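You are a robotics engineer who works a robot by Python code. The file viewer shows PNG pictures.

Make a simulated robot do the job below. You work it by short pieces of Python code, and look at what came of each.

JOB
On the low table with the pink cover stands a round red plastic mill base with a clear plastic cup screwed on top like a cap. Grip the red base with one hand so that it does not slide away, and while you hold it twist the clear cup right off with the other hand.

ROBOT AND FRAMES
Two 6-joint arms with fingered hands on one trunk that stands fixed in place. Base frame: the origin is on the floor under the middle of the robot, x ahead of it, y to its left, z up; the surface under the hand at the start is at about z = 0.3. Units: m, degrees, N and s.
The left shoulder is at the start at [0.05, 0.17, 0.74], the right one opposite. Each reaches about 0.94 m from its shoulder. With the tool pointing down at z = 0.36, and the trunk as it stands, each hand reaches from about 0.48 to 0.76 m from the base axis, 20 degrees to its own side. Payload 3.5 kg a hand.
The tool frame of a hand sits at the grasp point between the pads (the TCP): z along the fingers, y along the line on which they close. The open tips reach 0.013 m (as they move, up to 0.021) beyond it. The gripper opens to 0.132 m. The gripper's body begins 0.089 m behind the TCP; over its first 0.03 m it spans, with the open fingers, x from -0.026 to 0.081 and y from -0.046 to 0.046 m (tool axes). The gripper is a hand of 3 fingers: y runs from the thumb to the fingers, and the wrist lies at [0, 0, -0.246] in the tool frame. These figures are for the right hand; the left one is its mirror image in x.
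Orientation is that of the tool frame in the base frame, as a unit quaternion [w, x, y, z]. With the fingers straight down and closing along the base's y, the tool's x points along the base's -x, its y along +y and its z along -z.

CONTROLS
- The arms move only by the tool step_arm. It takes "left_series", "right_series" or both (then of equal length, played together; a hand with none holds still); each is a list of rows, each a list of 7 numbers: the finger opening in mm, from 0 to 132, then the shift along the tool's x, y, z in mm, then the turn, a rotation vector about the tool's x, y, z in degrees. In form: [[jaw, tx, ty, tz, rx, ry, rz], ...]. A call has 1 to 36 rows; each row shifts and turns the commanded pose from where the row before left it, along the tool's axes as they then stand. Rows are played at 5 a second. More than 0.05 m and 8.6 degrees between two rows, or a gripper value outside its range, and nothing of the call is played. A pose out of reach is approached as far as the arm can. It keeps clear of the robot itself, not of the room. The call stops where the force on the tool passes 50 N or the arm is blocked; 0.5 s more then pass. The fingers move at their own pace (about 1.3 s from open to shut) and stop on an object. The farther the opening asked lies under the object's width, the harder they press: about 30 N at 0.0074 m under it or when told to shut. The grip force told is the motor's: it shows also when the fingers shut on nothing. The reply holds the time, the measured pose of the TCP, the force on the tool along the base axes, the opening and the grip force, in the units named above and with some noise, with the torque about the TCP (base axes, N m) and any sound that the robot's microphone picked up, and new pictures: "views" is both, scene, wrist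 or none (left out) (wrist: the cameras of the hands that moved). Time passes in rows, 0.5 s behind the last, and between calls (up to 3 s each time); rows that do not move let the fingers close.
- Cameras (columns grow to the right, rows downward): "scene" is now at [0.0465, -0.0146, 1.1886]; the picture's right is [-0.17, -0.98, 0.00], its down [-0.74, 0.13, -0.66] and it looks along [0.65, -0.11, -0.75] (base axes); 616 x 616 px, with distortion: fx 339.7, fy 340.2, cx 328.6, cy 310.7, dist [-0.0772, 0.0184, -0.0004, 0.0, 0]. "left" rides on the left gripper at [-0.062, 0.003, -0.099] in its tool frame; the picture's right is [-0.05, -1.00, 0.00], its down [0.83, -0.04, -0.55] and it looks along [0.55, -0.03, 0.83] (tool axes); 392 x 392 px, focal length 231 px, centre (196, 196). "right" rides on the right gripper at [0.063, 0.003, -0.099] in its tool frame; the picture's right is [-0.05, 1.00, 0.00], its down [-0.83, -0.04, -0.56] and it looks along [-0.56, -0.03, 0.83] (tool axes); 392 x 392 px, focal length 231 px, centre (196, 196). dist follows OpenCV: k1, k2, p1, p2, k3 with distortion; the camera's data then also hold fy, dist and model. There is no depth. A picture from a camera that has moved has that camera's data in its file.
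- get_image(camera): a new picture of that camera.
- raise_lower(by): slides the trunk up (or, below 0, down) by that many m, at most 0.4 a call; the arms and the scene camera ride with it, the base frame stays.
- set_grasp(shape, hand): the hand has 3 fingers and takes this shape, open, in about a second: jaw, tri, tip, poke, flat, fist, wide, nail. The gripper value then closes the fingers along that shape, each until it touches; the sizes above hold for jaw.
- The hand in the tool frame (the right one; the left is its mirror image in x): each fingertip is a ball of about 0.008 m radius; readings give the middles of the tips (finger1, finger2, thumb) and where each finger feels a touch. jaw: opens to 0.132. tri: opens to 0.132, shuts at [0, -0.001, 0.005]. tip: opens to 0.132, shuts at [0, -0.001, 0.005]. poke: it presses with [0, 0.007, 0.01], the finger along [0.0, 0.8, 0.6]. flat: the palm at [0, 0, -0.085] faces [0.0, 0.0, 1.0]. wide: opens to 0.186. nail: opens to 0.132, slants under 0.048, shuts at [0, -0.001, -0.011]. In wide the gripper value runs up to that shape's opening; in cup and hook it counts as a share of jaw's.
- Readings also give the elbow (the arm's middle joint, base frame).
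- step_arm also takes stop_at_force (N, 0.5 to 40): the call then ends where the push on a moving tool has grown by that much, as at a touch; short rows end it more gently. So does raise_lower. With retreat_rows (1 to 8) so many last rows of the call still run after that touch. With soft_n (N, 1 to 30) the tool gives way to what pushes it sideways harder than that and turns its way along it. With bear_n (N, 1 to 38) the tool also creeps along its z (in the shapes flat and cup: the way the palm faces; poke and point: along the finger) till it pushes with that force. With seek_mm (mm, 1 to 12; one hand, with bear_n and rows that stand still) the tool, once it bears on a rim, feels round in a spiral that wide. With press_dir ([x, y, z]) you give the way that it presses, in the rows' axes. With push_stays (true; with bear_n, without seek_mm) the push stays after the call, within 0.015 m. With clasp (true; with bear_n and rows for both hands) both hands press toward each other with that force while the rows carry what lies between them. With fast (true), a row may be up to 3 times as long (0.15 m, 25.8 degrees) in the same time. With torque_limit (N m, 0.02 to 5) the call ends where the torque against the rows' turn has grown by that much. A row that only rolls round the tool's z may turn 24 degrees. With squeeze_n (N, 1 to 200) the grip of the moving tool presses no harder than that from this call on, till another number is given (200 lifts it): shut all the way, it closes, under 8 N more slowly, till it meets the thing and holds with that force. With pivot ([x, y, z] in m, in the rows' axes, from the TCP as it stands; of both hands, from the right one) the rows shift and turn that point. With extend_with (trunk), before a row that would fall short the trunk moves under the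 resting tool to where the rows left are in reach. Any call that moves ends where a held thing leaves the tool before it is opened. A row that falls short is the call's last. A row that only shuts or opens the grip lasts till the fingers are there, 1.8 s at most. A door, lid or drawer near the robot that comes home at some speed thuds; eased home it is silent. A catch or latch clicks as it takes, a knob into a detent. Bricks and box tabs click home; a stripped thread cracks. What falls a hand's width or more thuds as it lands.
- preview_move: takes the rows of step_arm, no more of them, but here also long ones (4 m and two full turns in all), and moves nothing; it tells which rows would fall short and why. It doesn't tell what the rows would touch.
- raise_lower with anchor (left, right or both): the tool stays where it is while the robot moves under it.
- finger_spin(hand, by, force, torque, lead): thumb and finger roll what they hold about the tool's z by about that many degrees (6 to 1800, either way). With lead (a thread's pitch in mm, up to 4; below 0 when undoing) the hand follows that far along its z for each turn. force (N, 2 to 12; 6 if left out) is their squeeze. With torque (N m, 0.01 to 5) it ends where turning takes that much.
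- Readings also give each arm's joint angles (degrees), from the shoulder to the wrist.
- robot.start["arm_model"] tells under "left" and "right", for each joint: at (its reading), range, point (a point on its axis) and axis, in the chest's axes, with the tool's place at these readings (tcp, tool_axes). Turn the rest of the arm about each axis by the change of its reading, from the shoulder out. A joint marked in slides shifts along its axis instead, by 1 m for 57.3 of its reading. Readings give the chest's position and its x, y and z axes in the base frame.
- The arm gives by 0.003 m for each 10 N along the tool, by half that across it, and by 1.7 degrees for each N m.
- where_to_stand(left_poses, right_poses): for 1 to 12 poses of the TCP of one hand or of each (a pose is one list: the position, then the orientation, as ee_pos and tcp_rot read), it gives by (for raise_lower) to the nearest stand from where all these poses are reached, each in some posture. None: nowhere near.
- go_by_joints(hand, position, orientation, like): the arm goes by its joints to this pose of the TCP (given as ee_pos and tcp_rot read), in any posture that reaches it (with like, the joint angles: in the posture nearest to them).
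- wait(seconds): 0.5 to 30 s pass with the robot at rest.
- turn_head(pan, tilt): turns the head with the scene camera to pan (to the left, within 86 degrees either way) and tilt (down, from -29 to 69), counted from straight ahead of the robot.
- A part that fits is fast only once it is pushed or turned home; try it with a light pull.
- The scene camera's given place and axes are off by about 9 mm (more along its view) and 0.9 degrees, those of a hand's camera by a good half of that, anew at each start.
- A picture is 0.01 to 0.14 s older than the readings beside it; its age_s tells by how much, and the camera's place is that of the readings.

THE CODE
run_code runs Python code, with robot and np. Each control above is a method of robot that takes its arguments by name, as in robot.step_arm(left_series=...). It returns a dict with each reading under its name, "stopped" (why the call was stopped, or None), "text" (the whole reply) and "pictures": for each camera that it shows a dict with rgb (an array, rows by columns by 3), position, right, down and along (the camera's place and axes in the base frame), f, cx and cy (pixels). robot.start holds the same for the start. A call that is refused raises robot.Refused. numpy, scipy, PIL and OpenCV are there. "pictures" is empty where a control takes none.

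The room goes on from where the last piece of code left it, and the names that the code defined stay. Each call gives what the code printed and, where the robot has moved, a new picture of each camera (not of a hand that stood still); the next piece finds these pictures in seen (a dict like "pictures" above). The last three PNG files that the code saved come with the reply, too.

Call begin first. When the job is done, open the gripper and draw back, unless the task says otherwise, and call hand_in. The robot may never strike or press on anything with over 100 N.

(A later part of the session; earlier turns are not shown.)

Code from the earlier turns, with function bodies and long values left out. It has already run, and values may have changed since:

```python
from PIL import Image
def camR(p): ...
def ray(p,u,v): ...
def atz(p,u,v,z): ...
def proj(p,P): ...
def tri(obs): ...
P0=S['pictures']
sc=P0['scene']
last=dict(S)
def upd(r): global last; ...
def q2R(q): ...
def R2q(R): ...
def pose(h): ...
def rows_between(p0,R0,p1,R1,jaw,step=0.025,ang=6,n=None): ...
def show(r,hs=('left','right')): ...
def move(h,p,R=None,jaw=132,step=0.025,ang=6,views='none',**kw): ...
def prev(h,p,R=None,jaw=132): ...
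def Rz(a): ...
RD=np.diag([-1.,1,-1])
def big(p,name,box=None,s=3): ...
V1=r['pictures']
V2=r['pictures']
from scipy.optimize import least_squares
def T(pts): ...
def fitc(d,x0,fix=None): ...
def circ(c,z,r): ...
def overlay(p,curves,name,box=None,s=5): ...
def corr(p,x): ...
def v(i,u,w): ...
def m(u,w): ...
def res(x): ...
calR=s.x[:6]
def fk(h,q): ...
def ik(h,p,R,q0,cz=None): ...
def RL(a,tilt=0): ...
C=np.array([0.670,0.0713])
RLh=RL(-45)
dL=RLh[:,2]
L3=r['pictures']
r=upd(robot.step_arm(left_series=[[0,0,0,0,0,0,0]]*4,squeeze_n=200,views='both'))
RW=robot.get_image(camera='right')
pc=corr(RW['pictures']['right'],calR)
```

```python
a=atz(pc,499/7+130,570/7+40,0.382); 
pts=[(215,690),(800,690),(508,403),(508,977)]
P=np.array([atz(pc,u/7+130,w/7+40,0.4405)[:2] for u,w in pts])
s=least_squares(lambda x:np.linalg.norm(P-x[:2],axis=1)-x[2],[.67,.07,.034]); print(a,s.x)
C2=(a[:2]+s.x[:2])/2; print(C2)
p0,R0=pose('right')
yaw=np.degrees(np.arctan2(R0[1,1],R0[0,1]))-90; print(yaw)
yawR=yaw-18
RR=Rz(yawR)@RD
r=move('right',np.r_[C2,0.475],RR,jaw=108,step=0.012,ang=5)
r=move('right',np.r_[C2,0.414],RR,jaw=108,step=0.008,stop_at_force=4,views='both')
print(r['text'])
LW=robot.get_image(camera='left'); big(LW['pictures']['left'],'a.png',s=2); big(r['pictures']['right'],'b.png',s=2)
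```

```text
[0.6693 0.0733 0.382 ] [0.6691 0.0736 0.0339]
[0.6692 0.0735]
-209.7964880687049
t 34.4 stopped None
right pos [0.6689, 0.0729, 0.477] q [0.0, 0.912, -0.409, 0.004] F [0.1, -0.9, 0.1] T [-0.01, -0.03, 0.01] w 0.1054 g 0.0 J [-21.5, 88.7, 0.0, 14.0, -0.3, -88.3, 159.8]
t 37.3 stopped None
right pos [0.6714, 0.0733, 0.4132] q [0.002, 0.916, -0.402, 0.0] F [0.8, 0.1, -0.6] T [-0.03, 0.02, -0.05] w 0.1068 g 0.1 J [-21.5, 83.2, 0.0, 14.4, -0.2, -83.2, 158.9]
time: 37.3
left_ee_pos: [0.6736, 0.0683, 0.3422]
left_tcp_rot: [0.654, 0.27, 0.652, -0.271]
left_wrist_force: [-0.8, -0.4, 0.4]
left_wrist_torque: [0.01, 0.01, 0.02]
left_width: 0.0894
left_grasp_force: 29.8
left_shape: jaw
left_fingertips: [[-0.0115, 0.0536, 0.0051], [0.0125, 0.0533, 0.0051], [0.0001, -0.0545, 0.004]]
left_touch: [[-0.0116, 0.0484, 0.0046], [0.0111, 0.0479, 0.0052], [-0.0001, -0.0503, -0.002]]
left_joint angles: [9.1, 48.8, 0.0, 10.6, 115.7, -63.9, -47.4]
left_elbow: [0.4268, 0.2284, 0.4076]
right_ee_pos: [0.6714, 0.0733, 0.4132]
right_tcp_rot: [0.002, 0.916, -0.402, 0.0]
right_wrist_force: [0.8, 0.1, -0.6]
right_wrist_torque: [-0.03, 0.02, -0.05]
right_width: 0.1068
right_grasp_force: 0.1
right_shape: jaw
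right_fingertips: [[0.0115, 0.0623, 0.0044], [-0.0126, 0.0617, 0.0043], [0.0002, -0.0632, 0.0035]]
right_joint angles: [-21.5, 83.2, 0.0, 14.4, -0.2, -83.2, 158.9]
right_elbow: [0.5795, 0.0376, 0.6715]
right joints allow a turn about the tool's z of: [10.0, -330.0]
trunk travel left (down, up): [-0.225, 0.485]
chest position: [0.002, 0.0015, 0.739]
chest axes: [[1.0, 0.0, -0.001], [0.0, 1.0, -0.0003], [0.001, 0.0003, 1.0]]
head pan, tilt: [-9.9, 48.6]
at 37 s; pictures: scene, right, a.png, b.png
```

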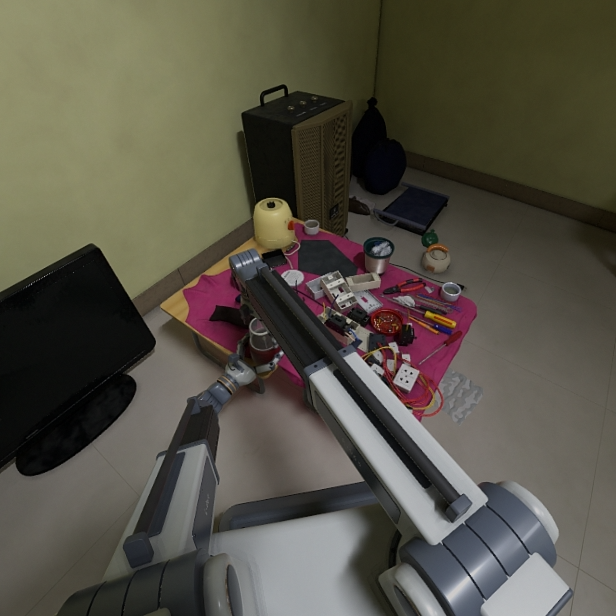

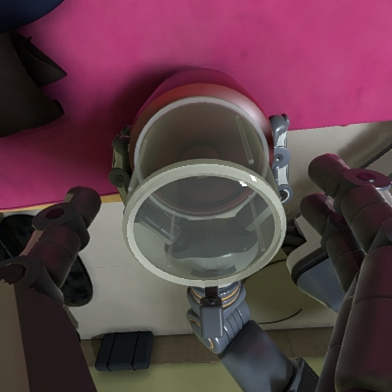

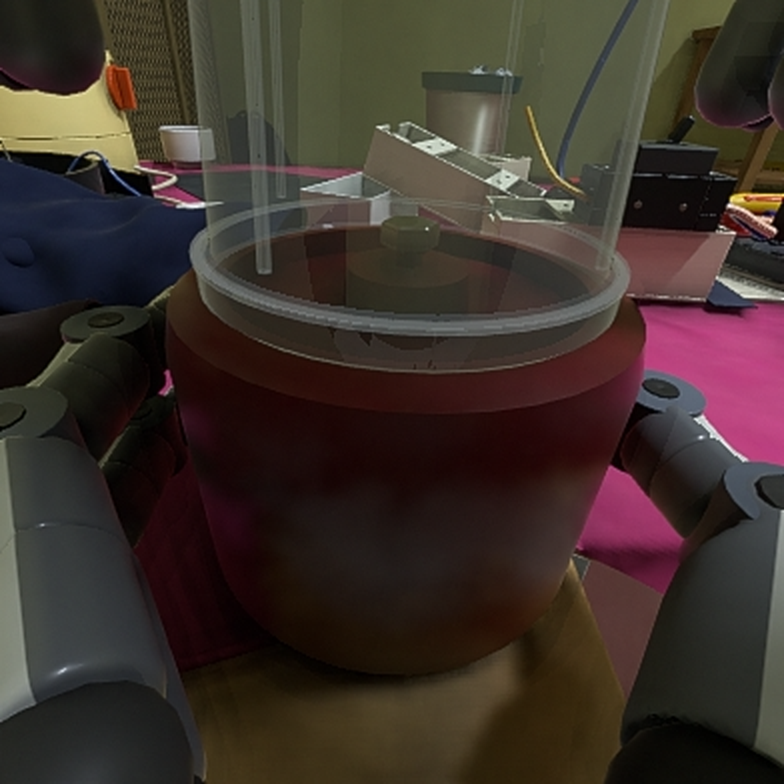

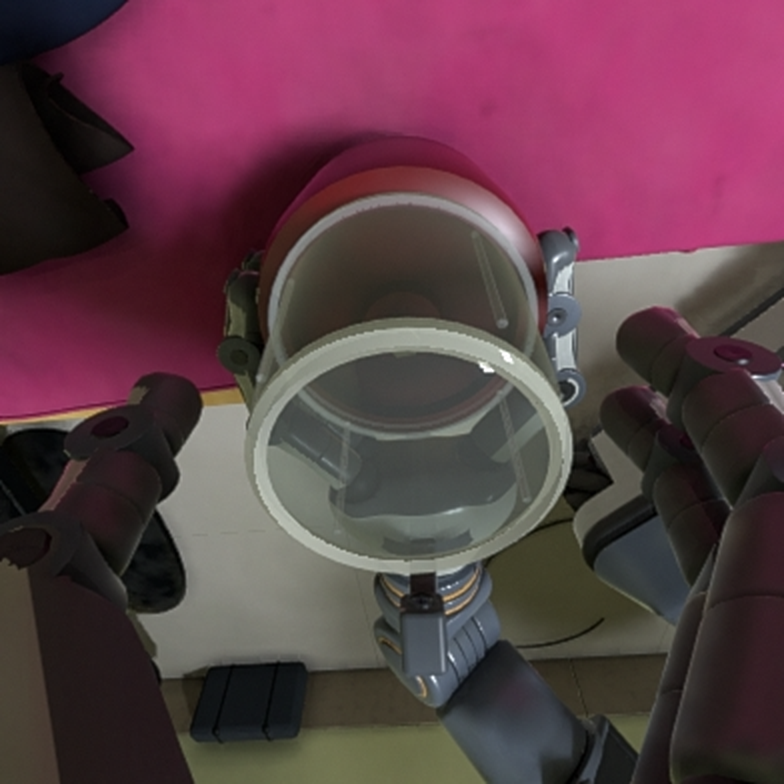

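```python
r=upd(robot.wait(seconds=0.5)); show(r,('right',))
p0,R0=pose('right'); t=R0.T@(np.r_[C2,0.412]-p0)*1000
r=upd(robot.step_arm(right_series=[[95,*map(float,t),0,0,0]]+[[95,0,0,0,0,0,0]]*3)); show(r,('right',))
r=upd(robot.step_arm(right_series=[[40,0,0,0,0,0,0]]*4,squeeze_n=7)); show(r); print(r.get('right_touch'),r.get('right_mean force'),r.get('left_mean force'))
r=upd(robot.step_arm(right_series=[[0,0,0,0,0,0,0]]*5,squeeze_n=200,views='both')); show(r); print(r.get('right_touch'),r.get('right_mean force'),r.get('left_mean force'))
LW=robot.get_image(camera='left'); G0=LW['pictures']['left']; big(G0,'a.png',s=2); big(r['pictures']['right'],'b.png',s=2)
```

```text
t 37.8 stopped None
right pos [0.6713, 0.0733, 0.4133] q [0.001, 0.916, -0.402, 0.001] F [-0.2, 0.2, 0.3] T [-0.03, 0.02, -0.04] w 0.1068 g 0.1 J [-21.5, 83.2, 0.0, 14.4, -0.2, -83.2, 158.9]
t 39.1 stopped None
right pos [0.6689, 0.0724, 0.4129] q [0.001, 0.916, -0.402, 0.001] F [0.0, 0.8, 0.1] T [-0.02, -0.03, 0.01] w 0.0899 g 0.0 J [-21.5, 83.1, 0.0, 14.3, -0.2, -83.1, 158.9]
t 41.0 stopped None
left pos [0.6741, 0.0689, 0.3423] q [0.655, 0.269, 0.652, -0.271] F [2.5, 1.3, -0.1] T [-0.03, -0.03, 0.03] w 0.0891 g 30.0 J [9.2, 48.8, 0.0, 10.6, 115.7, -64.0, -47.3]
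right pos [0.6685, 0.072, 0.4125] q [0.003, 0.916, -0.402, 0.0] F [-0.7, -0.5, -0.1] T [-0.03, 0.09, -0.03] w 0.0675 g 7.1 J [-21.5, 83.0, 0.0, 14.3, -0.2, -83.2, 159.0]
[[0.0087, 0.0343, 0.0058], [-0.0115, 0.0321, 0.0055], [-0.0016, -0.0388, 0.005]] [-1.08, -0.93, 0.0] [1.23, 0.95, 0.15]
t 42.4 stopped None
left pos [0.674, 0.0689, 0.3423] q [0.655, 0.27, 0.652, -0.271] F [1.3, 2.3, 0.2] T [-0.03, 0.01, 0.01] w 0.0891 g 30.4 J [9.2, 48.8, 0.0, 10.6, 115.7, -64.0, -47.3]
right pos [0.6686, 0.0719, 0.4125] q [0.003, 0.915, -0.403, 0.0] F [-1.9, -1.4, -0.1] T [-0.03, 0.04, -0.02] w 0.0648 g 29.6 J [-21.5, 83.0, 0.0, 14.3, -0.3, -83.2, 159.0]
[[0.0108, 0.0336, 0.0058], [-0.0108, 0.0331, 0.0062], [-0.001, -0.0394, 0.0044]] [-1.58, -1.96, -0.21] [1.87, 1.9, 0.38]
at 42 s; pictures: scene, right, left, a.png, b.png
```

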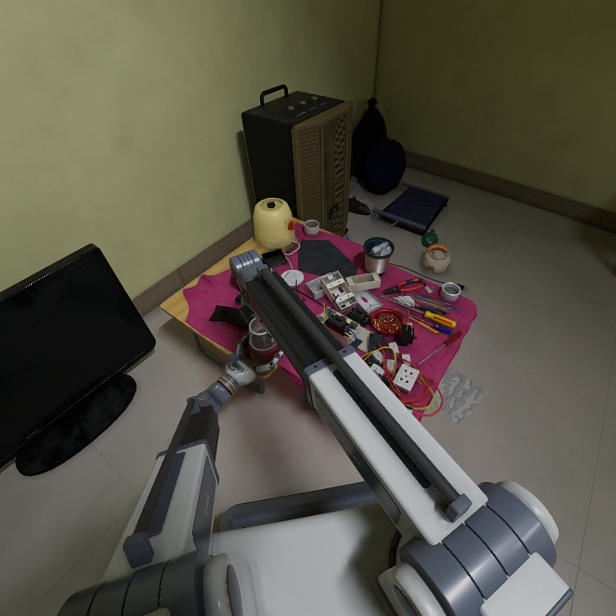

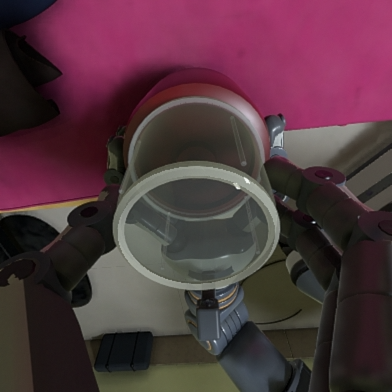

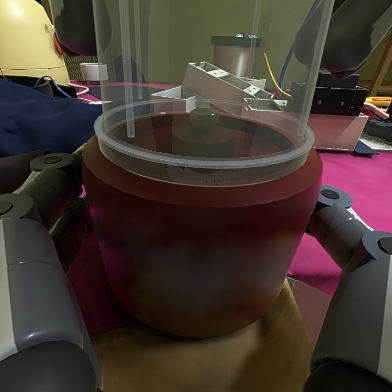

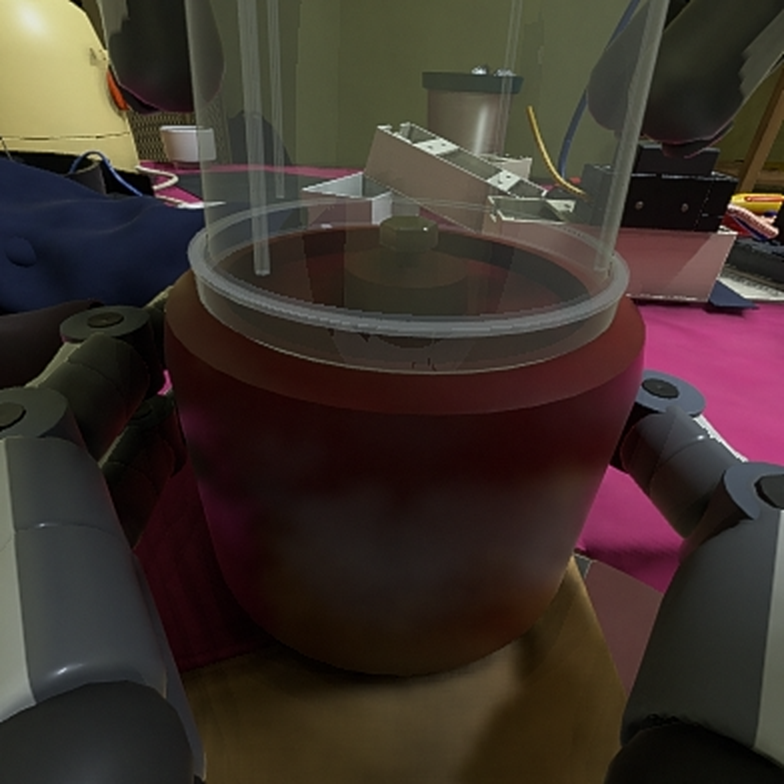

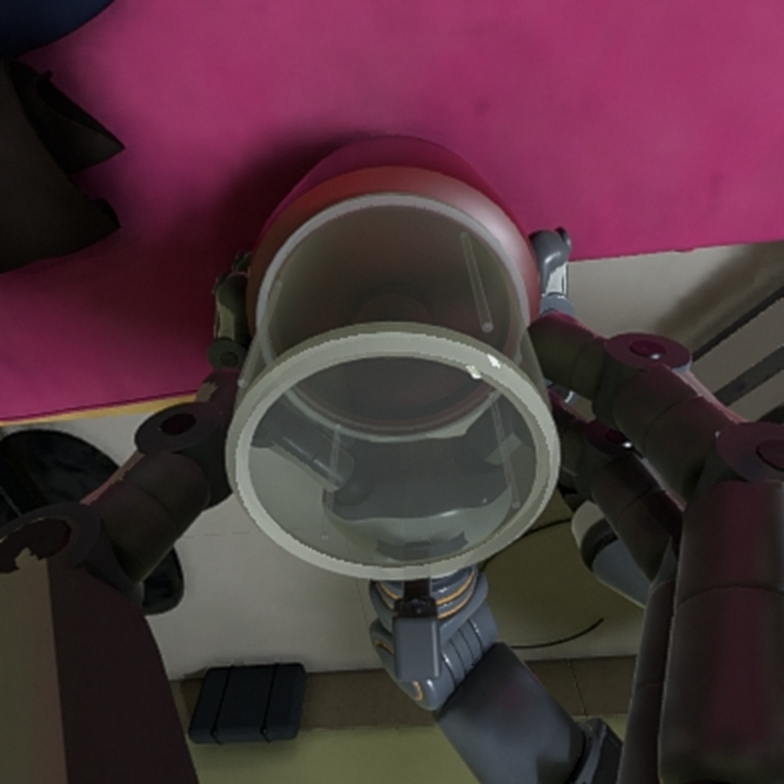

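```python
PV=[0,-0.0018,0]
def twist(n,d,dz=0,**kw):
    r=upd(robot.step_arm(right_series=[[0,0,0,float(dz),0,0,float(-d)]]*n,pivot=PV,**kw))
    show(r); print('   touch R',r.get('right_touch'),'L',r.get('left_touch'))
    for l in r['text'].split('\n'):
        if 'sound' in l or 'heard' in l: print(l)
    return r
for k in range(4):
    r=twist(3,2,torque_limit=2.5)
    if r['stopped']: break
LW=robot.get_image(camera='left'); big(LW['pictures']['left'],'a.png',s=2)
```

```text
t 43.3 stopped None
left pos [0.6729, 0.0697, 0.3421] q [0.655, 0.267, 0.653, -0.269] F [2.4, 2.2, 0.2] T [-0.02, 0.08, 0.21] w 0.0891 g 30.1 J [9.1, 48.8, 0.0, 10.5, 116.1, -63.7, -47.5]
right pos [0.6689, 0.0723, 0.4127] q [0.002, 0.933, -0.36, -0.002] F [-2.1, -2.7, -0.3] T [-0.01, 0.03, -0.26] w 0.0648 g 30.3 J [-21.5, 83.1, 0.0, 14.4, -0.1, -83.5, 153.7]
   touch R [[0.0099, 0.0341, 0.0067], [-0.0111, 0.033, 0.0061], [-0.0011, -0.0383, 0.0036]] L [[-0.0117, 0.0484, 0.0037], [0.0106, 0.0493, 0.0049], [-0.0004, -0.0495, -0.0018]]
t 44.4 stopped None
left pos [0.6728, 0.0696, 0.3421] q [0.655, 0.267, 0.654, -0.269] F [2.8, 1.8, 0.3] T [-0.01, 0.01, 0.22] w 0.0891 g 30.1 J [9.1, 48.8, 0.0, 10.5, 116.1, -63.7, -47.5]
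right pos [0.6688, 0.0716, 0.4109] q [0.002, 0.951, -0.309, -0.004] F [-3.1, -2.4, -0.1] T [-0.07, 0.07, -0.2] w 0.0648 g 30.1 J [-21.4, 83.1, 0.0, 14.4, 0.0, -83.4, 147.3]
   touch R [[0.0104, 0.0337, 0.0062], [-0.0113, 0.0327, 0.0056], [-0.0007, -0.0394, 0.0041]] L [[-0.0119, 0.0494, 0.0042], [0.0109, 0.0481, 0.0046], [-0.0001, -0.0486, -0.002]]
t 45.2 stopped None
left pos [0.6729, 0.0697, 0.3421] q [0.655, 0.267, 0.654, -0.269] F [1.6, 2.8, 1.2] T [-0.09, 0.08, 0.11] w 0.0891 g 29.9 J [9.1, 48.8, 0.0, 10.5, 116.0, -63.7, -47.4]
right pos [0.6691, 0.0717, 0.411] q [0.006, 0.966, -0.257, -0.003] F [-2.6, -2.6, 0.5] T [-0.05, 0.03, -0.13] w 0.065 g 29.8 J [-21.5, 83.1, 0.0, 14.4, -0.2, -83.6, 141.3]
   touch R [[0.0105, 0.034, 0.0059], [-0.0113, 0.0336, 0.006], [-0.0011, -0.0392, 0.004]] L [[-0.0126, 0.049, 0.0042], [0.011, 0.0491, 0.005], [0.0002, -0.0492, -0.0021]]
t 46.2 stopped None
left pos [0.6727, 0.0697, 0.342] q [0.655, 0.268, 0.653, -0.269] F [2.6, 3.5, 0.8] T [-0.06, 0.05, 0.06] w 0.0891 g 30.1 J [9.2, 48.8, 0.0, 10.5, 115.8, -63.9, -47.3]
right pos [0.6691, 0.0716, 0.411] q [0.002, 0.979, -0.206, -0.003] F [-2.4, -3.0, 0.7] T [-0.13, 0.12, -0.09] w 0.065 g 30.5 J [-21.4, 83.1, 0.0, 14.4, -0.1, -83.4, 135.2]
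   touch R [[0.0098, 0.034, 0.0061], [-0.0109, 0.033, 0.0065], [-0.0015, -0.039, 0.0038]] L [[-0.0118, 0.0488, 0.0044], [0.0104, 0.0487, 0.0056], [-0.0002, -0.0484, -0.0025]]
at 46 s; pictures: scene, right, left, a.png
```

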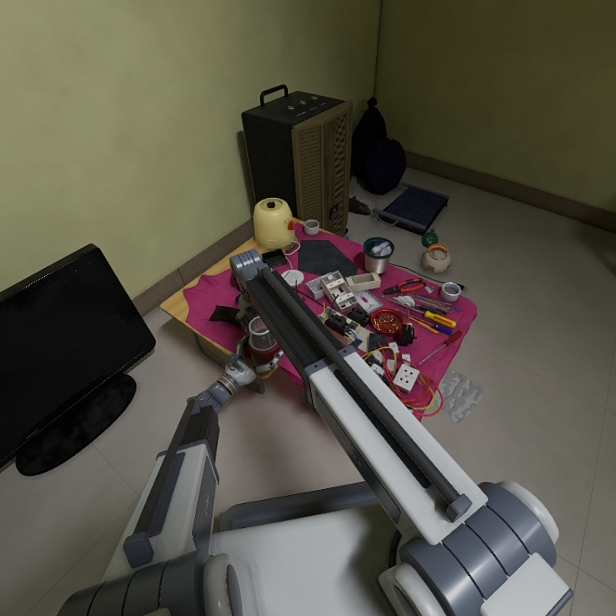

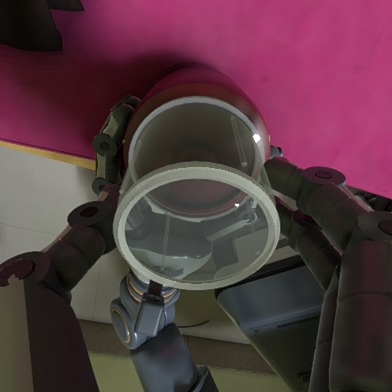

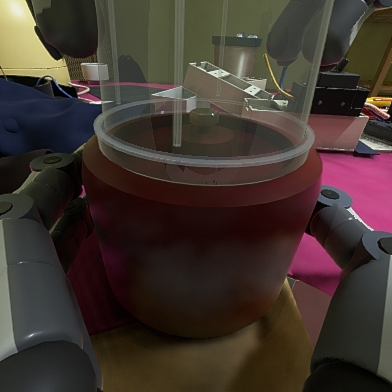

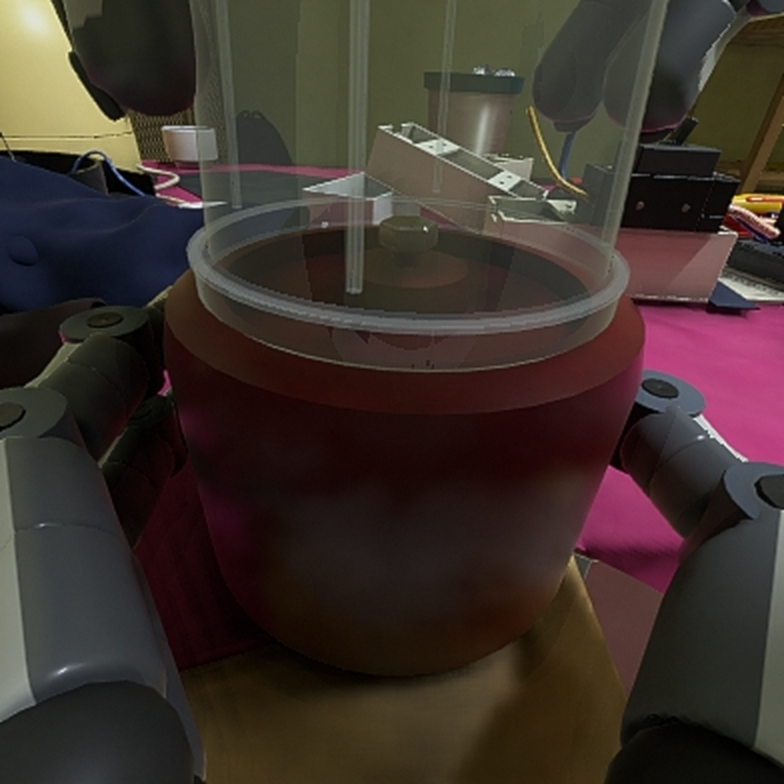

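```python
tot=24
def turnstep(d=6,n=5,lead=3.0,pull=0.0):
    global tot
    p0,R0=pose('right')
    F=(np.array(last['right_wrist_force'])-np.array(last['left_wrist_force'])*np.array([1,1,0]))/np.array([2,2,1])
    dw=np.clip(np.array([F[0]*.25,F[1]*.25,(F[2]+pull)*.3]),-1.2,1.2); t=R0.T@dw
    rows=[[0,0,0,-lead*d/360,0,0,-d] for i in range(n)]
    rows[0][1]+=float(t[0]);rows[0][2]+=float(t[1]);rows[0][3]+=float(t[2])
    r=upd(robot.step_arm(right_series=rows,pivot=PV,torque_limit=1.5)); tot+=d*n
    print(tot,r['stopped'],'R',r['right_ee_pos'],r['right_wrist_force'],r['right_wrist_torque'],r['right_width'],'q7',r['right_joint angles'][6],'L',r['left_ee_pos'],r['left_wrist_force'])
    for l in r['text'].split('\n'):
        if 'sound' in l or 'heard' in l: print(l)
    return r
for k in range(5):
    r=turnstep()
    if r['stopped'] or np.linalg.norm(r['right_wrist_force'])>12: break
LW=robot.get_image(camera='left'); big(LW['pictures']['left'],'a.png',s=2)
```

```text
54 None R [0.6696, 0.0716, 0.4116] [-2.4, -3.0, 0.0] [-0.09, 0.01, -0.03] 0.065 q7 104.9 L [0.6725, 0.0696, 0.3419] [1.0, 3.0, 2.0]
84 None R [0.6698, 0.0704, 0.4118] [1.2, -2.8, -0.3] [-0.08, -0.07, 0.0] 0.065 q7 74.9 L [0.6734, 0.0702, 0.3415] [-0.6, 3.0, 2.3]
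114 None R [0.6718, 0.0707, 0.4124] [3.2, -1.5, 0.0] [-0.06, -0.17, -0.02] 0.065 q7 44.8 L [0.6734, 0.0698, 0.3413] [-2.1, 1.2, 2.3]
144 None R [0.6721, 0.072, 0.4141] [2.5, -1.0, -1.0] [-0.03, -0.15, -0.04] 0.0649 q7 14.9 L [0.6735, 0.0699, 0.3414] [-1.5, 1.1, 2.7]
174 None R [0.6717, 0.0735, 0.4125] [1.5, -1.7, -0.3] [0.06, -0.1, -0.04] 0.0649 q7 -15.1 L [0.6736, 0.0697, 0.3414] [-1.5, 1.3, 1.5]
at 53 s; pictures: scene, right, left, a.png
```

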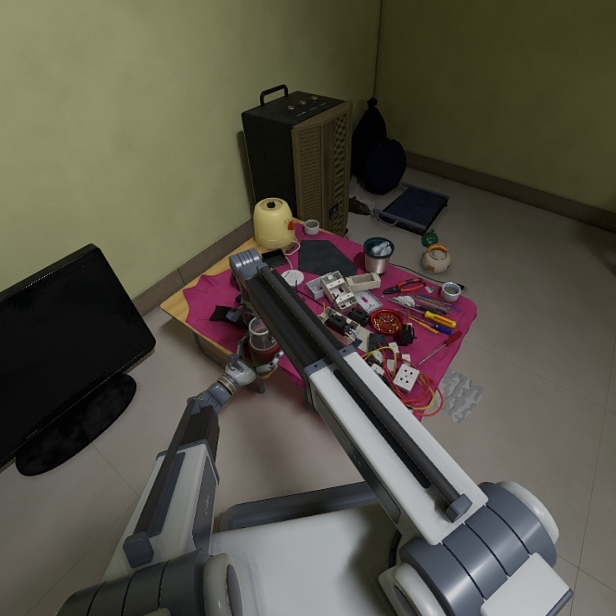

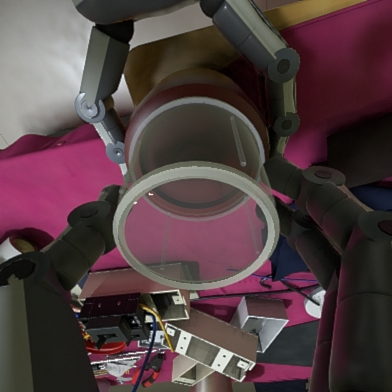

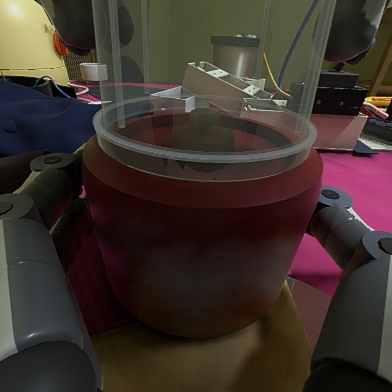

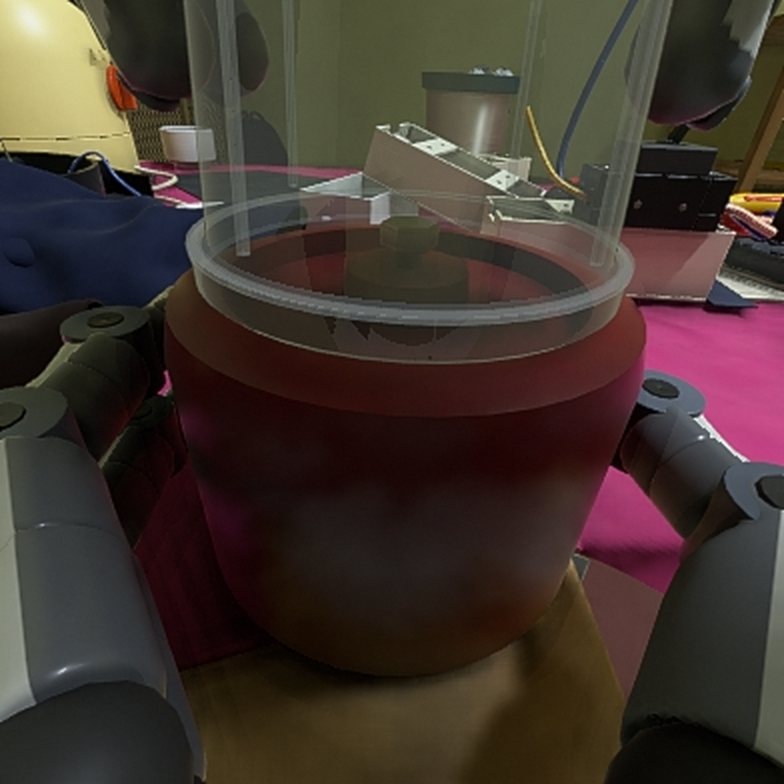

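```python
for k in range(5):
    r=turnstep(pull=1.0)
    if r['stopped'] or np.linalg.norm(r['right_wrist_force'])>12: break
LW=robot.get_image(camera='left'); big(LW['pictures']['left'],'a.png',s=2)
```

```text
204 None R [0.6718, 0.0746, 0.4133] [1.0, 0.6, -0.6] [0.0, -0.01, -0.02] 0.0649 q7 -44.9 L [0.6734, 0.0684, 0.342] [-2.0, -0.5, 1.0]
234 None R [0.6711, 0.074, 0.4146] [0.6, 2.0, -0.5] [0.05, -0.02, -0.03] 0.0649 q7 -75.2 L [0.6735, 0.0683, 0.342] [0.0, -0.7, 1.1]
264 None R [0.6706, 0.0745, 0.4158] [-0.1, 0.5, -0.8] [0.0, 0.0, -0.02] 0.0649 q7 -105.2 L [0.6736, 0.0682, 0.342] [0.5, -1.3, 1.3]
294 None R [0.6702, 0.0724, 0.4166] [-0.3, -0.1, -1.2] [-0.02, 0.01, -0.02] 0.0649 q7 -135.0 L [0.6736, 0.0683, 0.342] [0.5, 0.4, 1.2]
324 None R [0.6685, 0.0724, 0.4177] [-0.1, -0.3, 0.1] [0.02, -0.02, 0.02] 0.0649 q7 -165.2 L [0.6737, 0.0683, 0.342] [0.8, -0.2, 0.6]
at 61 s; pictures: scene, right, a.png
```

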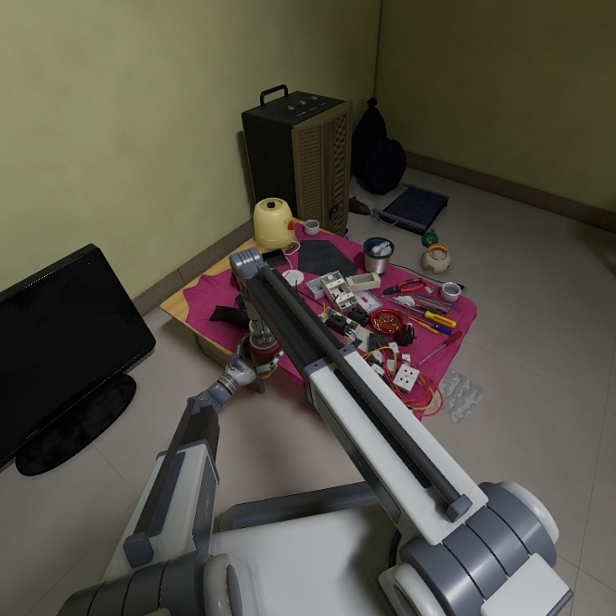

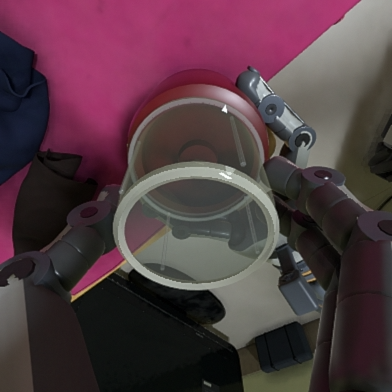

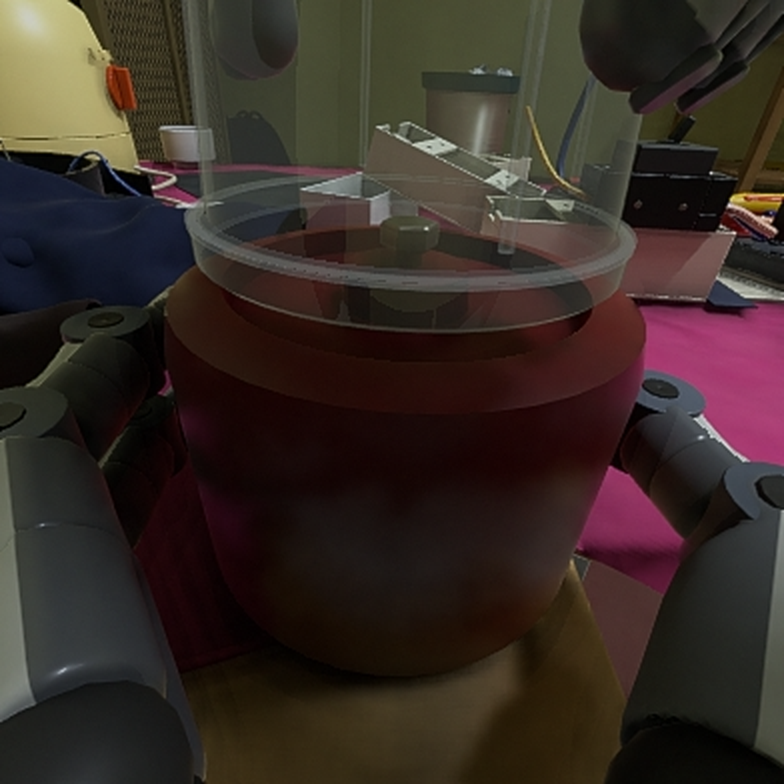

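```python
r=upd(robot.step_arm(right_series=[[0,0,0,-1.5,0,0,0]]*8,stop_at_force=4)); show(r)
if not r['stopped'] and r['right_wrist_force'][2]>-4:
    r=upd(robot.step_arm(right_series=[[0,0,0,-4,0,0,0]]*7+[[0,0,0,0,0,0,0]]*3,stop_at_force=4,views='both')); show(r); print(r.get('right_mean force'))
LW=robot.get_image(camera='left'); big(LW['pictures']['left'],'a.png',s=2)
```

```text
t 62.8 stopped None
left pos [0.6737, 0.0683, 0.342] q [0.655, 0.27, 0.652, -0.271] F [-0.3, -0.2, 1.3] T [0.03, 0.04, -0.01] w 0.0887 g 30.4 J [9.1, 48.8, 0.0, 10.6, 115.7, -63.9, -47.4]
right pos [0.6697, 0.0723, 0.4277] q [0.002, 0.746, -0.666, -0.002] F [-0.9, -0.3, -0.1] T [-0.03, -0.01, 0.0] w 0.0624 g 30.1 J [-21.4, 84.5, 0.0, 14.2, 0.1, -84.8, -165.2]
t 65.0 stopped None
left pos [0.6737, 0.0683, 0.342] q [0.655, 0.27, 0.651, -0.271] F [0.1, -1.1, 1.0] T [-0.03, 0.01, 0.01] w 0.0887 g 29.8 J [9.1, 48.8, 0.0, 10.6, 115.7, -63.9, -47.4]
right pos [0.6691, 0.0714, 0.4573] q [0.002, 0.746, -0.666, -0.002] F [0.1, 1.3, 0.3] T [0.01, -0.02, -0.03] w 0.0624 g 29.8 J [-21.3, 87.0, 0.0, 14.1, 0.1, -87.2, -165.2]
[0.27, 0.23, -0.89]
at 65 s; pictures: scene, right, a.png
```

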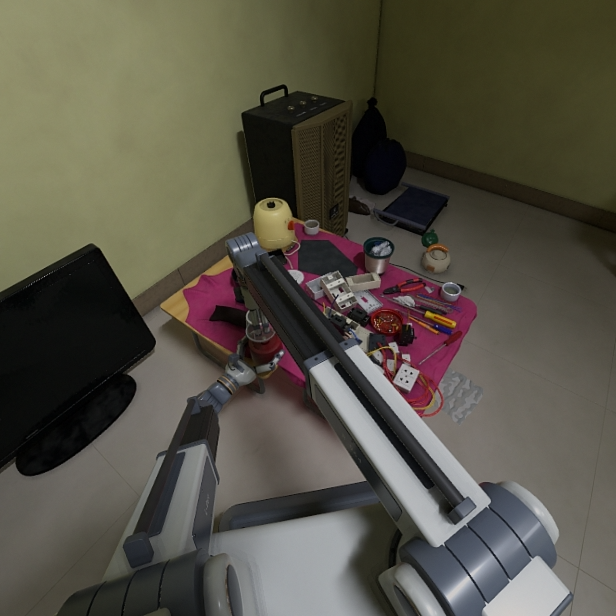

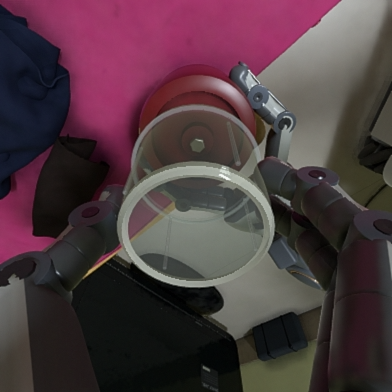

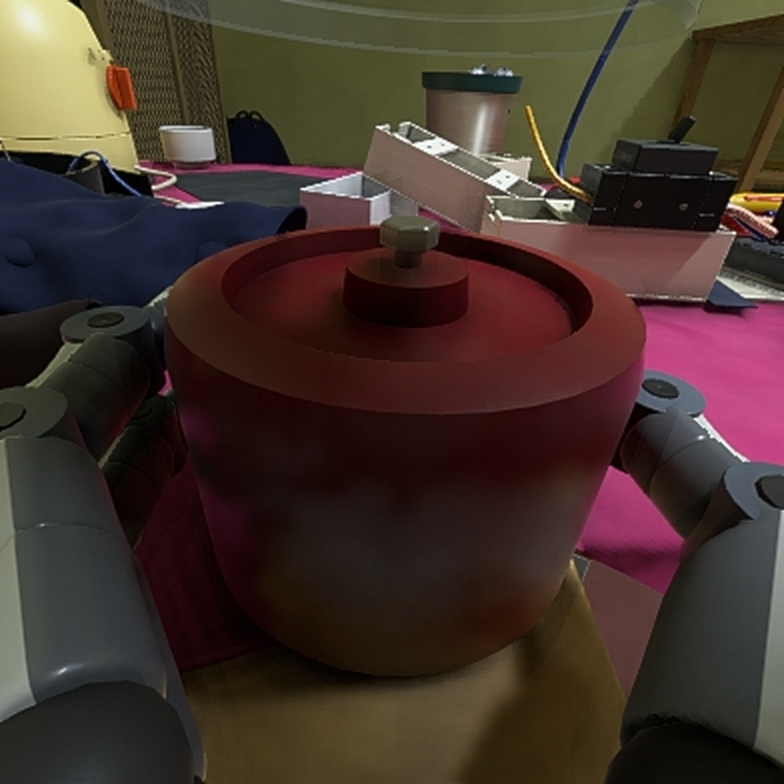

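```python
p2=corr(V2['right'],calR); p1=corr(V1['right'],calR)
for n,(p,u,w) in {'edge1':(p1,611,372),'edge2':(p1,400,180),'edge3':(p1,200,10),'box1':(p2,480,455),'box2':(p2,270,280),'card':(p2,230,228),'lamp':(p2,268,70),'blue':(p2,690,520),'wire':(p2,530,545)}.items(): print(n,atz(p,u/3,w/3,0.306))
G=np.array([0.690,-0.050])
overlay(p2,[circ(G,0.305,0.043),circ(G,0.305,0.075)],'a.png',(0,0,392,260),3)
overlay(p1,[circ(G,0.305,0.043),circ(G,0.305,0.075)],'b.png',(0,0,392,260),3)
```

```text
edge1 [0.6234 0.0448 0.306 ]
edge2 [ 0.5288 -0.0499  0.306 ]
edge3 [ 0.4634 -0.1206  0.306 ]
box1 [ 0.75   -0.0894  0.306 ]
box2 [ 0.6537 -0.179   0.306 ]
card [ 0.6303 -0.1908  0.306 ]
lamp [ 0.5726 -0.1543  0.306 ]
blue [0.7978 0.0295 0.306 ]
wire [ 0.8097 -0.0673  0.306 ]
at 65 s; pictures: a.png, b.png
```

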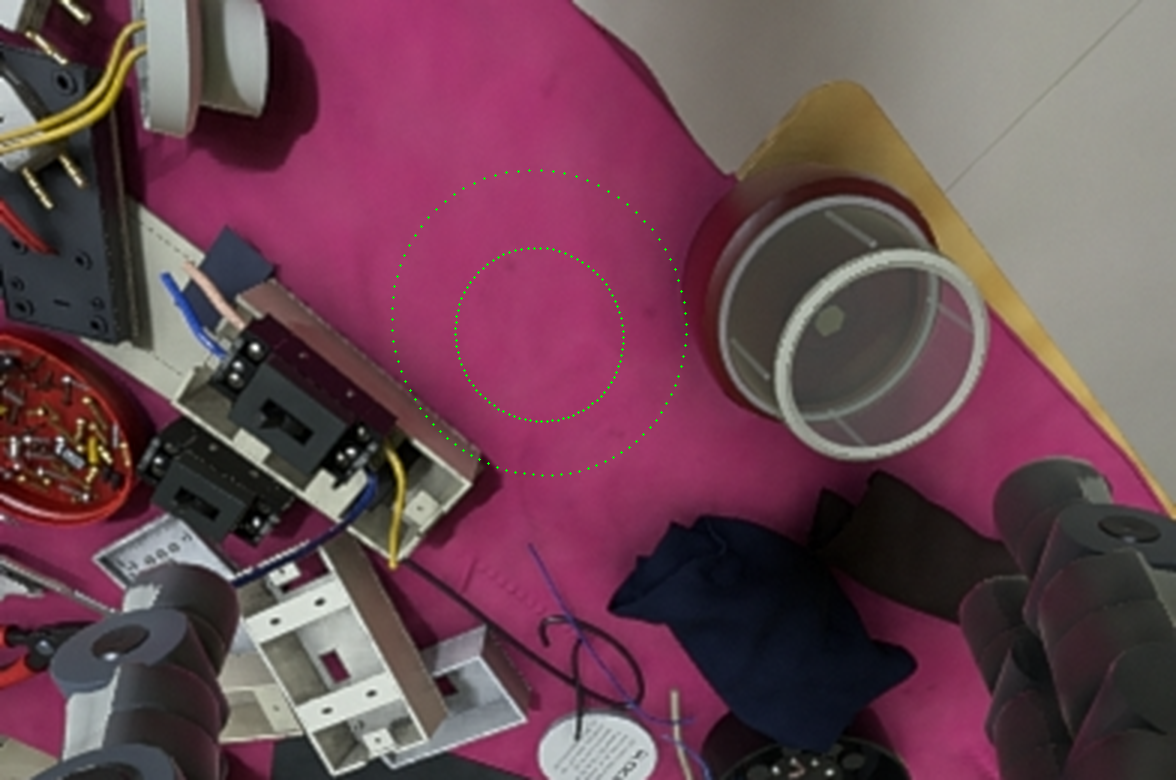

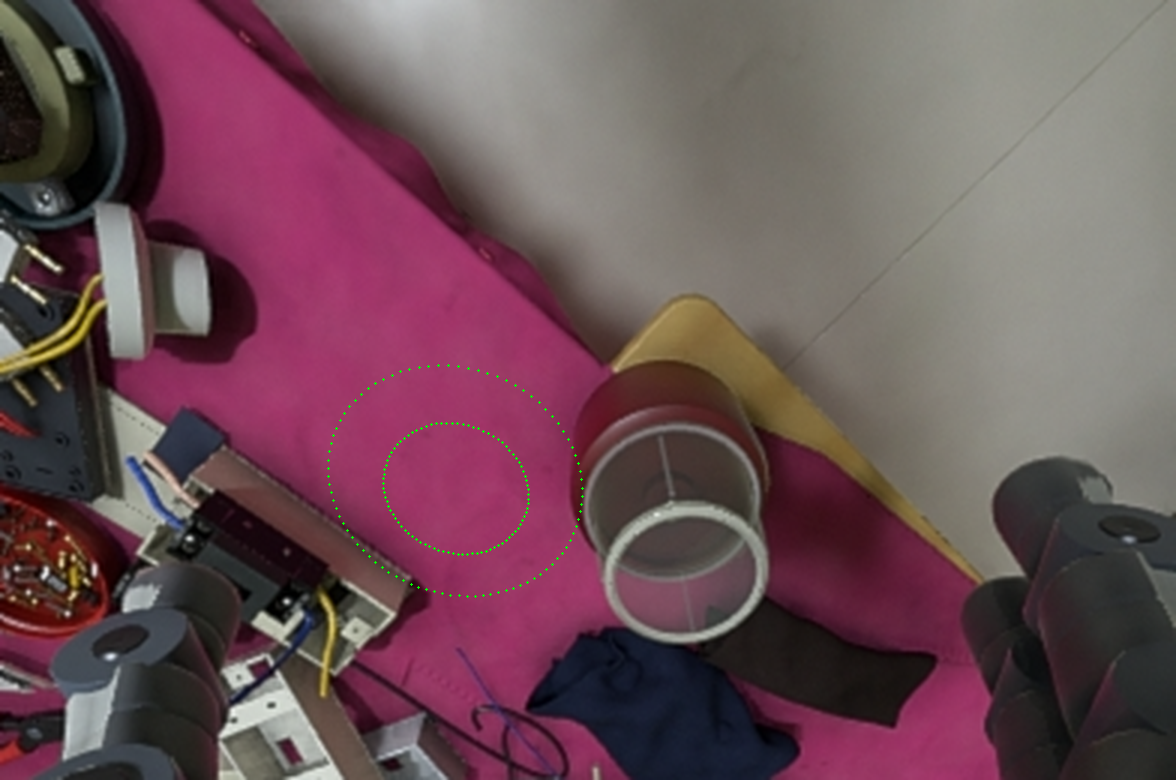

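```python
G=np.array([0.657,-0.060])
p0,R0=pose('right')
r=move('right',np.r_[G,0.455],Rz(-30)@R0,jaw=0,step=0.015,squeeze_n=18)
r=move('right',np.r_[G,0.420],Rz(-45)@RD,jaw=0,step=0.01,ang=8,views='both')
print(r.get('right_touch'))
big(r['pictures']['right'],'a.png',s=2)
```

```text
t 67.4 stopped None
right pos [0.6579, -0.0593, 0.454] q [-0.002, -0.547, 0.837, 0.001] F [-0.3, -0.5, -1.2] T [0.02, 0.0, 0.0] w 0.0634 g 17.8 J [-10.2, 86.5, 0.0, 11.4, 0.0, -86.6, -146.1]
t 70.8 stopped None
right pos [0.6568, -0.0589, 0.4214] q [0.001, 0.381, 0.925, 0.0] F [0.3, 0.4, -0.9] T [-0.02, -0.01, -0.04] w 0.0635 g 17.8 J [-10.3, 83.4, 0.0, 11.4, 0.1, -83.1, -35.0]
[[0.0091, 0.0303, 0.0061], [-0.0106, 0.0316, 0.0058], [-0.0008, -0.039, 0.0048]]
at 71 s; pictures: scene, right, a.png
```

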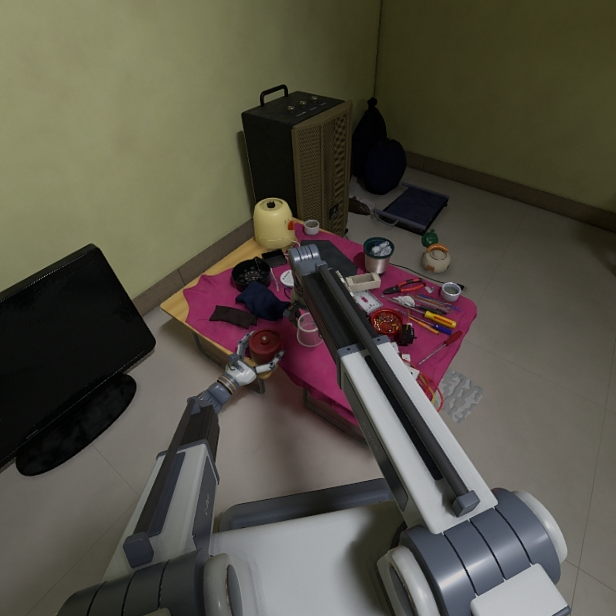

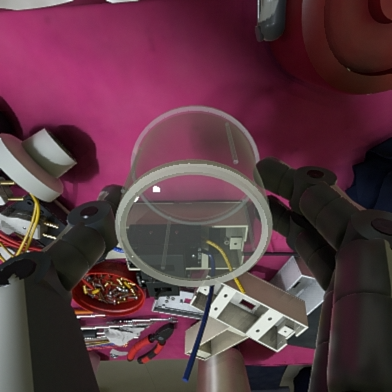

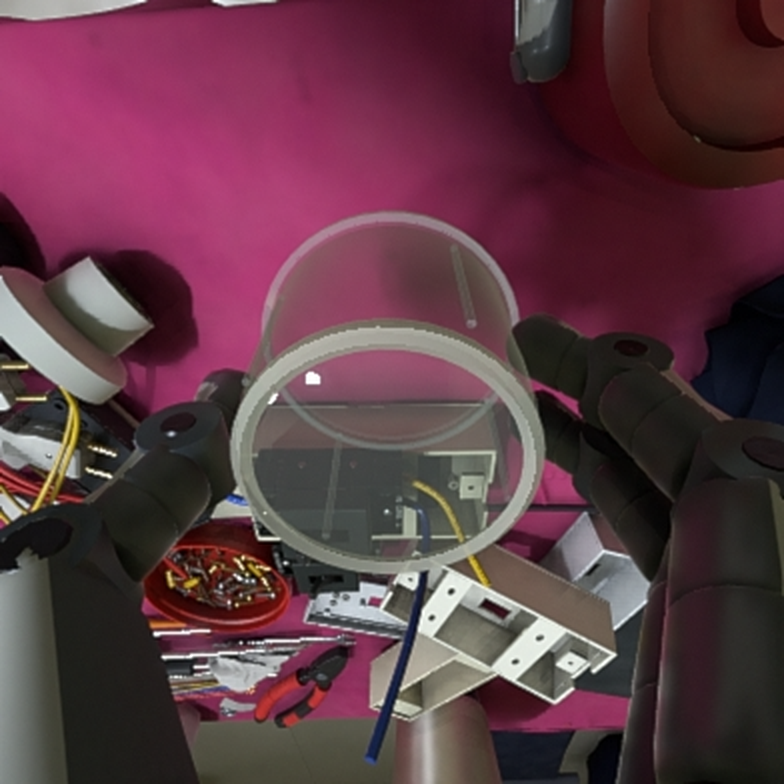

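```python
r=move('right',np.r_[G,0.368],Rz(-45)@RD,jaw=0,step=0.006,stop_at_force=3)
if not r['stopped']:
    r=upd(robot.step_arm(right_series=[[0,0,0,1.2,0,0,0]]*26,stop_at_force=2.5,views='both')); show(r,('right',))
r=upd(robot.wait(seconds=0.6)); show(r); print(r.get('right_mean force'))
```

```text
t 73.3 stopped None
right pos [0.6566, -0.0617, 0.3687] q [0.001, 0.386, 0.923, 0.001] F [0.1, 0.1, -0.4] T [0.01, 0.02, 0.02] w 0.0635 g 18.2 J [-10.1, 78.6, 0.0, 11.9, 0.1, -78.5, -34.6]
t 77.8 stopped stopped in row 20 (right hand): the force on the tool changed by as much as was asked; the commanded pose now lies on the row's line, as far along as the tool got
right pos [0.6559, -0.0604, 0.3466] q [0.0, 0.386, 0.923, 0.001] F [0.5, -0.5, 0.8] T [0.03, 0.03, -0.02] w 0.0635 g 18.3 J [-10.2, 76.8, 0.0, 12.2, 0.1, -76.7, -34.6]
t 78.4 stopped None
left pos [0.6737, 0.0683, 0.342] q [0.654, 0.271, 0.652, -0.271] F [0.1, -0.6, 1.0] T [0.05, 0.01, 0.0] w 0.0887 g 29.8 J [9.1, 48.8, 0.0, 10.6, 115.7, -63.9, -47.4]
right pos [0.6558, -0.0605, 0.3466] q [0.0, 0.386, 0.923, 0.001] F [0.9, 0.3, 1.0] T [0.04, 0.0, 0.0] w 0.0635 g 18.3 J [-10.2, 76.7, 0.0, 12.2, 0.1, -76.7, -34.6]
[0.22, -0.12, 0.62]
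at 78 s; pictures: scene, right
```

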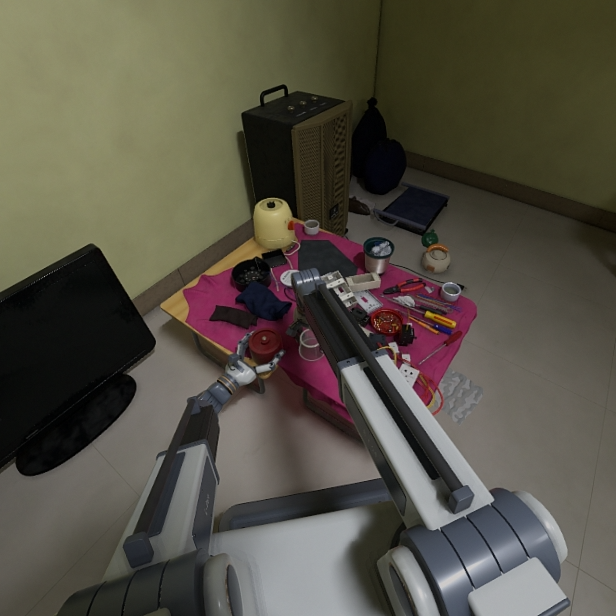

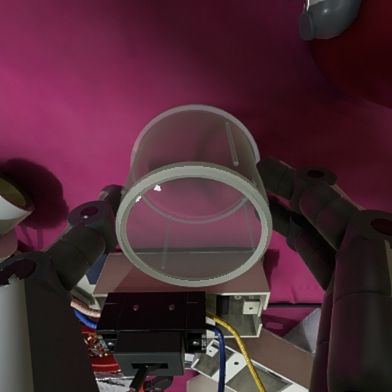

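```python
r=upd(robot.step_arm(right_series=[[72,0,0,0,0,0,0],[85,0,0,0,0,0,0],[104,0,0,0,0,0,0],[104,0,0,0,0,0,0]])); show(r,('right',)); print(r.get('right_touch'))
p0,R0=pose('right')
r=move('right',p0+[0,0,0.06],R0,jaw=104,step=0.01,stop_at_force=4)
r=move('right',p0+[0,0,0.17],R0,jaw=104,step=0.025)
r=upd(robot.step_arm(left_series=[[96,0,0,0,0,0,0],[108,0,0,0,0,0,0],[132,0,0,0,0,0,0],[132,0,0,0,0,0,0]])); show(r,('left',)); print(r.get('left_touch'))
r=upd(robot.step_arm(left_series=[[132,0,0,-8,0,0,0]]*9,stop_at_force=4)); show(r,('left',))
if not r['stopped']:
    r=move('left',np.r_[C,0.40]-dL*0.15,RLh,step=0.015,views='both')
```

```text
t 80.8 stopped None
right pos [0.6558, -0.0605, 0.3465] q [0.001, 0.386, 0.923, 0.001] F [0.3, 0.0, -0.7] T [-0.01, -0.05, 0.01] w 0.1024 g 0.2 J [-10.2, 76.7, 0.0, 12.1, 0.1, -76.6, -34.6]
None
t 83.7 stopped None
right pos [0.6555, -0.0606, 0.4071] q [0.001, 0.386, 0.923, 0.001] F [0.0, -0.7, -0.4] T [0.0, 0.0, 0.02] w 0.1024 g 0.1 J [-10.1, 82.2, 0.0, 11.5, 0.1, -82.0, -34.7]
t 85.1 stopped None
right pos [0.6568, -0.0615, 0.517] q [0.001, 0.386, 0.923, 0.001] F [-0.9, 0.1, -0.8] T [0.0, -0.03, -0.02] w 0.1024 g 0.1 J [-10.0, 92.3, 0.0, 11.2, 0.1, -92.1, -34.7]
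t 87.2 stopped None
left pos [0.6737, 0.0683, 0.3418] q [0.654, 0.271, 0.652, -0.271] F [-0.1, 1.4, -0.2] T [-0.02, -0.03, 0.03] w 0.1315 g 0.1 J [9.1, 48.8, 0.0, 10.6, 115.7, -64.0, -47.4]
None
t 90.5 stopped None
left pos [0.6234, 0.1179, 0.3412] q [0.654, 0.271, 0.652, -0.271] F [-0.6, 0.4, 0.0] T [0.01, 0.0, 0.0] w 0.1322 g 0.0 J [17.1, 46.3, 0.0, 8.9, 110.3, -70.3, -47.4]
t 92.4 stopped None
left pos [0.5634, 0.1792, 0.3991] q [0.655, 0.27, 0.652, -0.27] F [-0.6, -0.2, 0.6] T [0.03, 0.04, 0.03] w 0.1322 g 0.1 J [28.4, 48.5, 0.0, 5.3, 101.4, -77.7, -42.8]
at 92 s; pictures: scene, right, left
```

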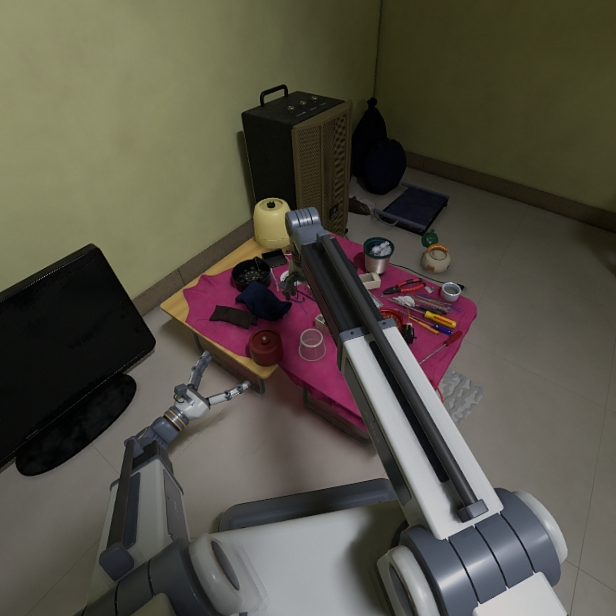

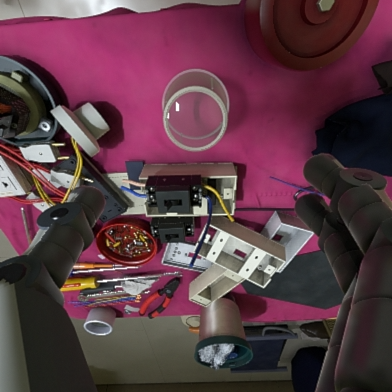

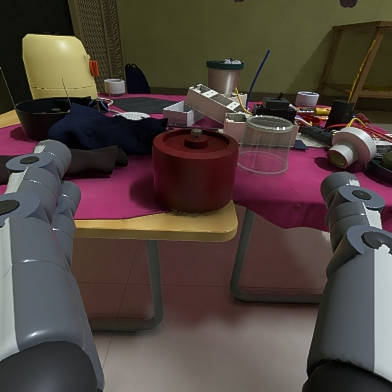

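```python
r=move('right',[0.62,-0.09,0.609],Rz(-25)@RD,jaw=132)
r=move('right',[0.5857,-0.2025,0.609],RD,jaw=132)
r=upd(robot.wait(seconds=2))
E=robot.get_image(camera='scene')['pictures']['scene']; ER=robot.get_image(camera='right')['pictures']['right']
b=(150,180,480,460)
Image.fromarray(np.hstack([np.array(Image.fromarray(p['rgb']).crop(b).resize((825,700),Image.LANCZOS)) for p in (sc,E)])).save('a.png')
Image.fromarray(np.hstack([P0['right']['rgb'],ER['rgb']])).resize((1568,784),Image.LANCZOS).save('b.png')
```

```text
t 93.8 stopped None
right pos [0.6199, -0.09, 0.61] q [0.0, 0.216, 0.976, 0.002] F [-0.9, 0.4, -0.3] T [0.01, 0.01, -0.02] w 0.1319 g 0.1 J [-7.8, 101.5, 0.0, 9.5, 0.3, -101.4, -57.2]
t 95.2 stopped None
right pos [0.5871, -0.2029, 0.6076] q [-0.002, -0.002, 1.0, -0.002] F [0.4, 0.3, 0.3] T [0.03, -0.02, 0.02] w 0.1319 g 0.2 J [3.5, 102.2, 0.0, 7.4, -0.2, -102.3, -93.7]
at 97 s; pictures: scene, right, a.png, b.png
```

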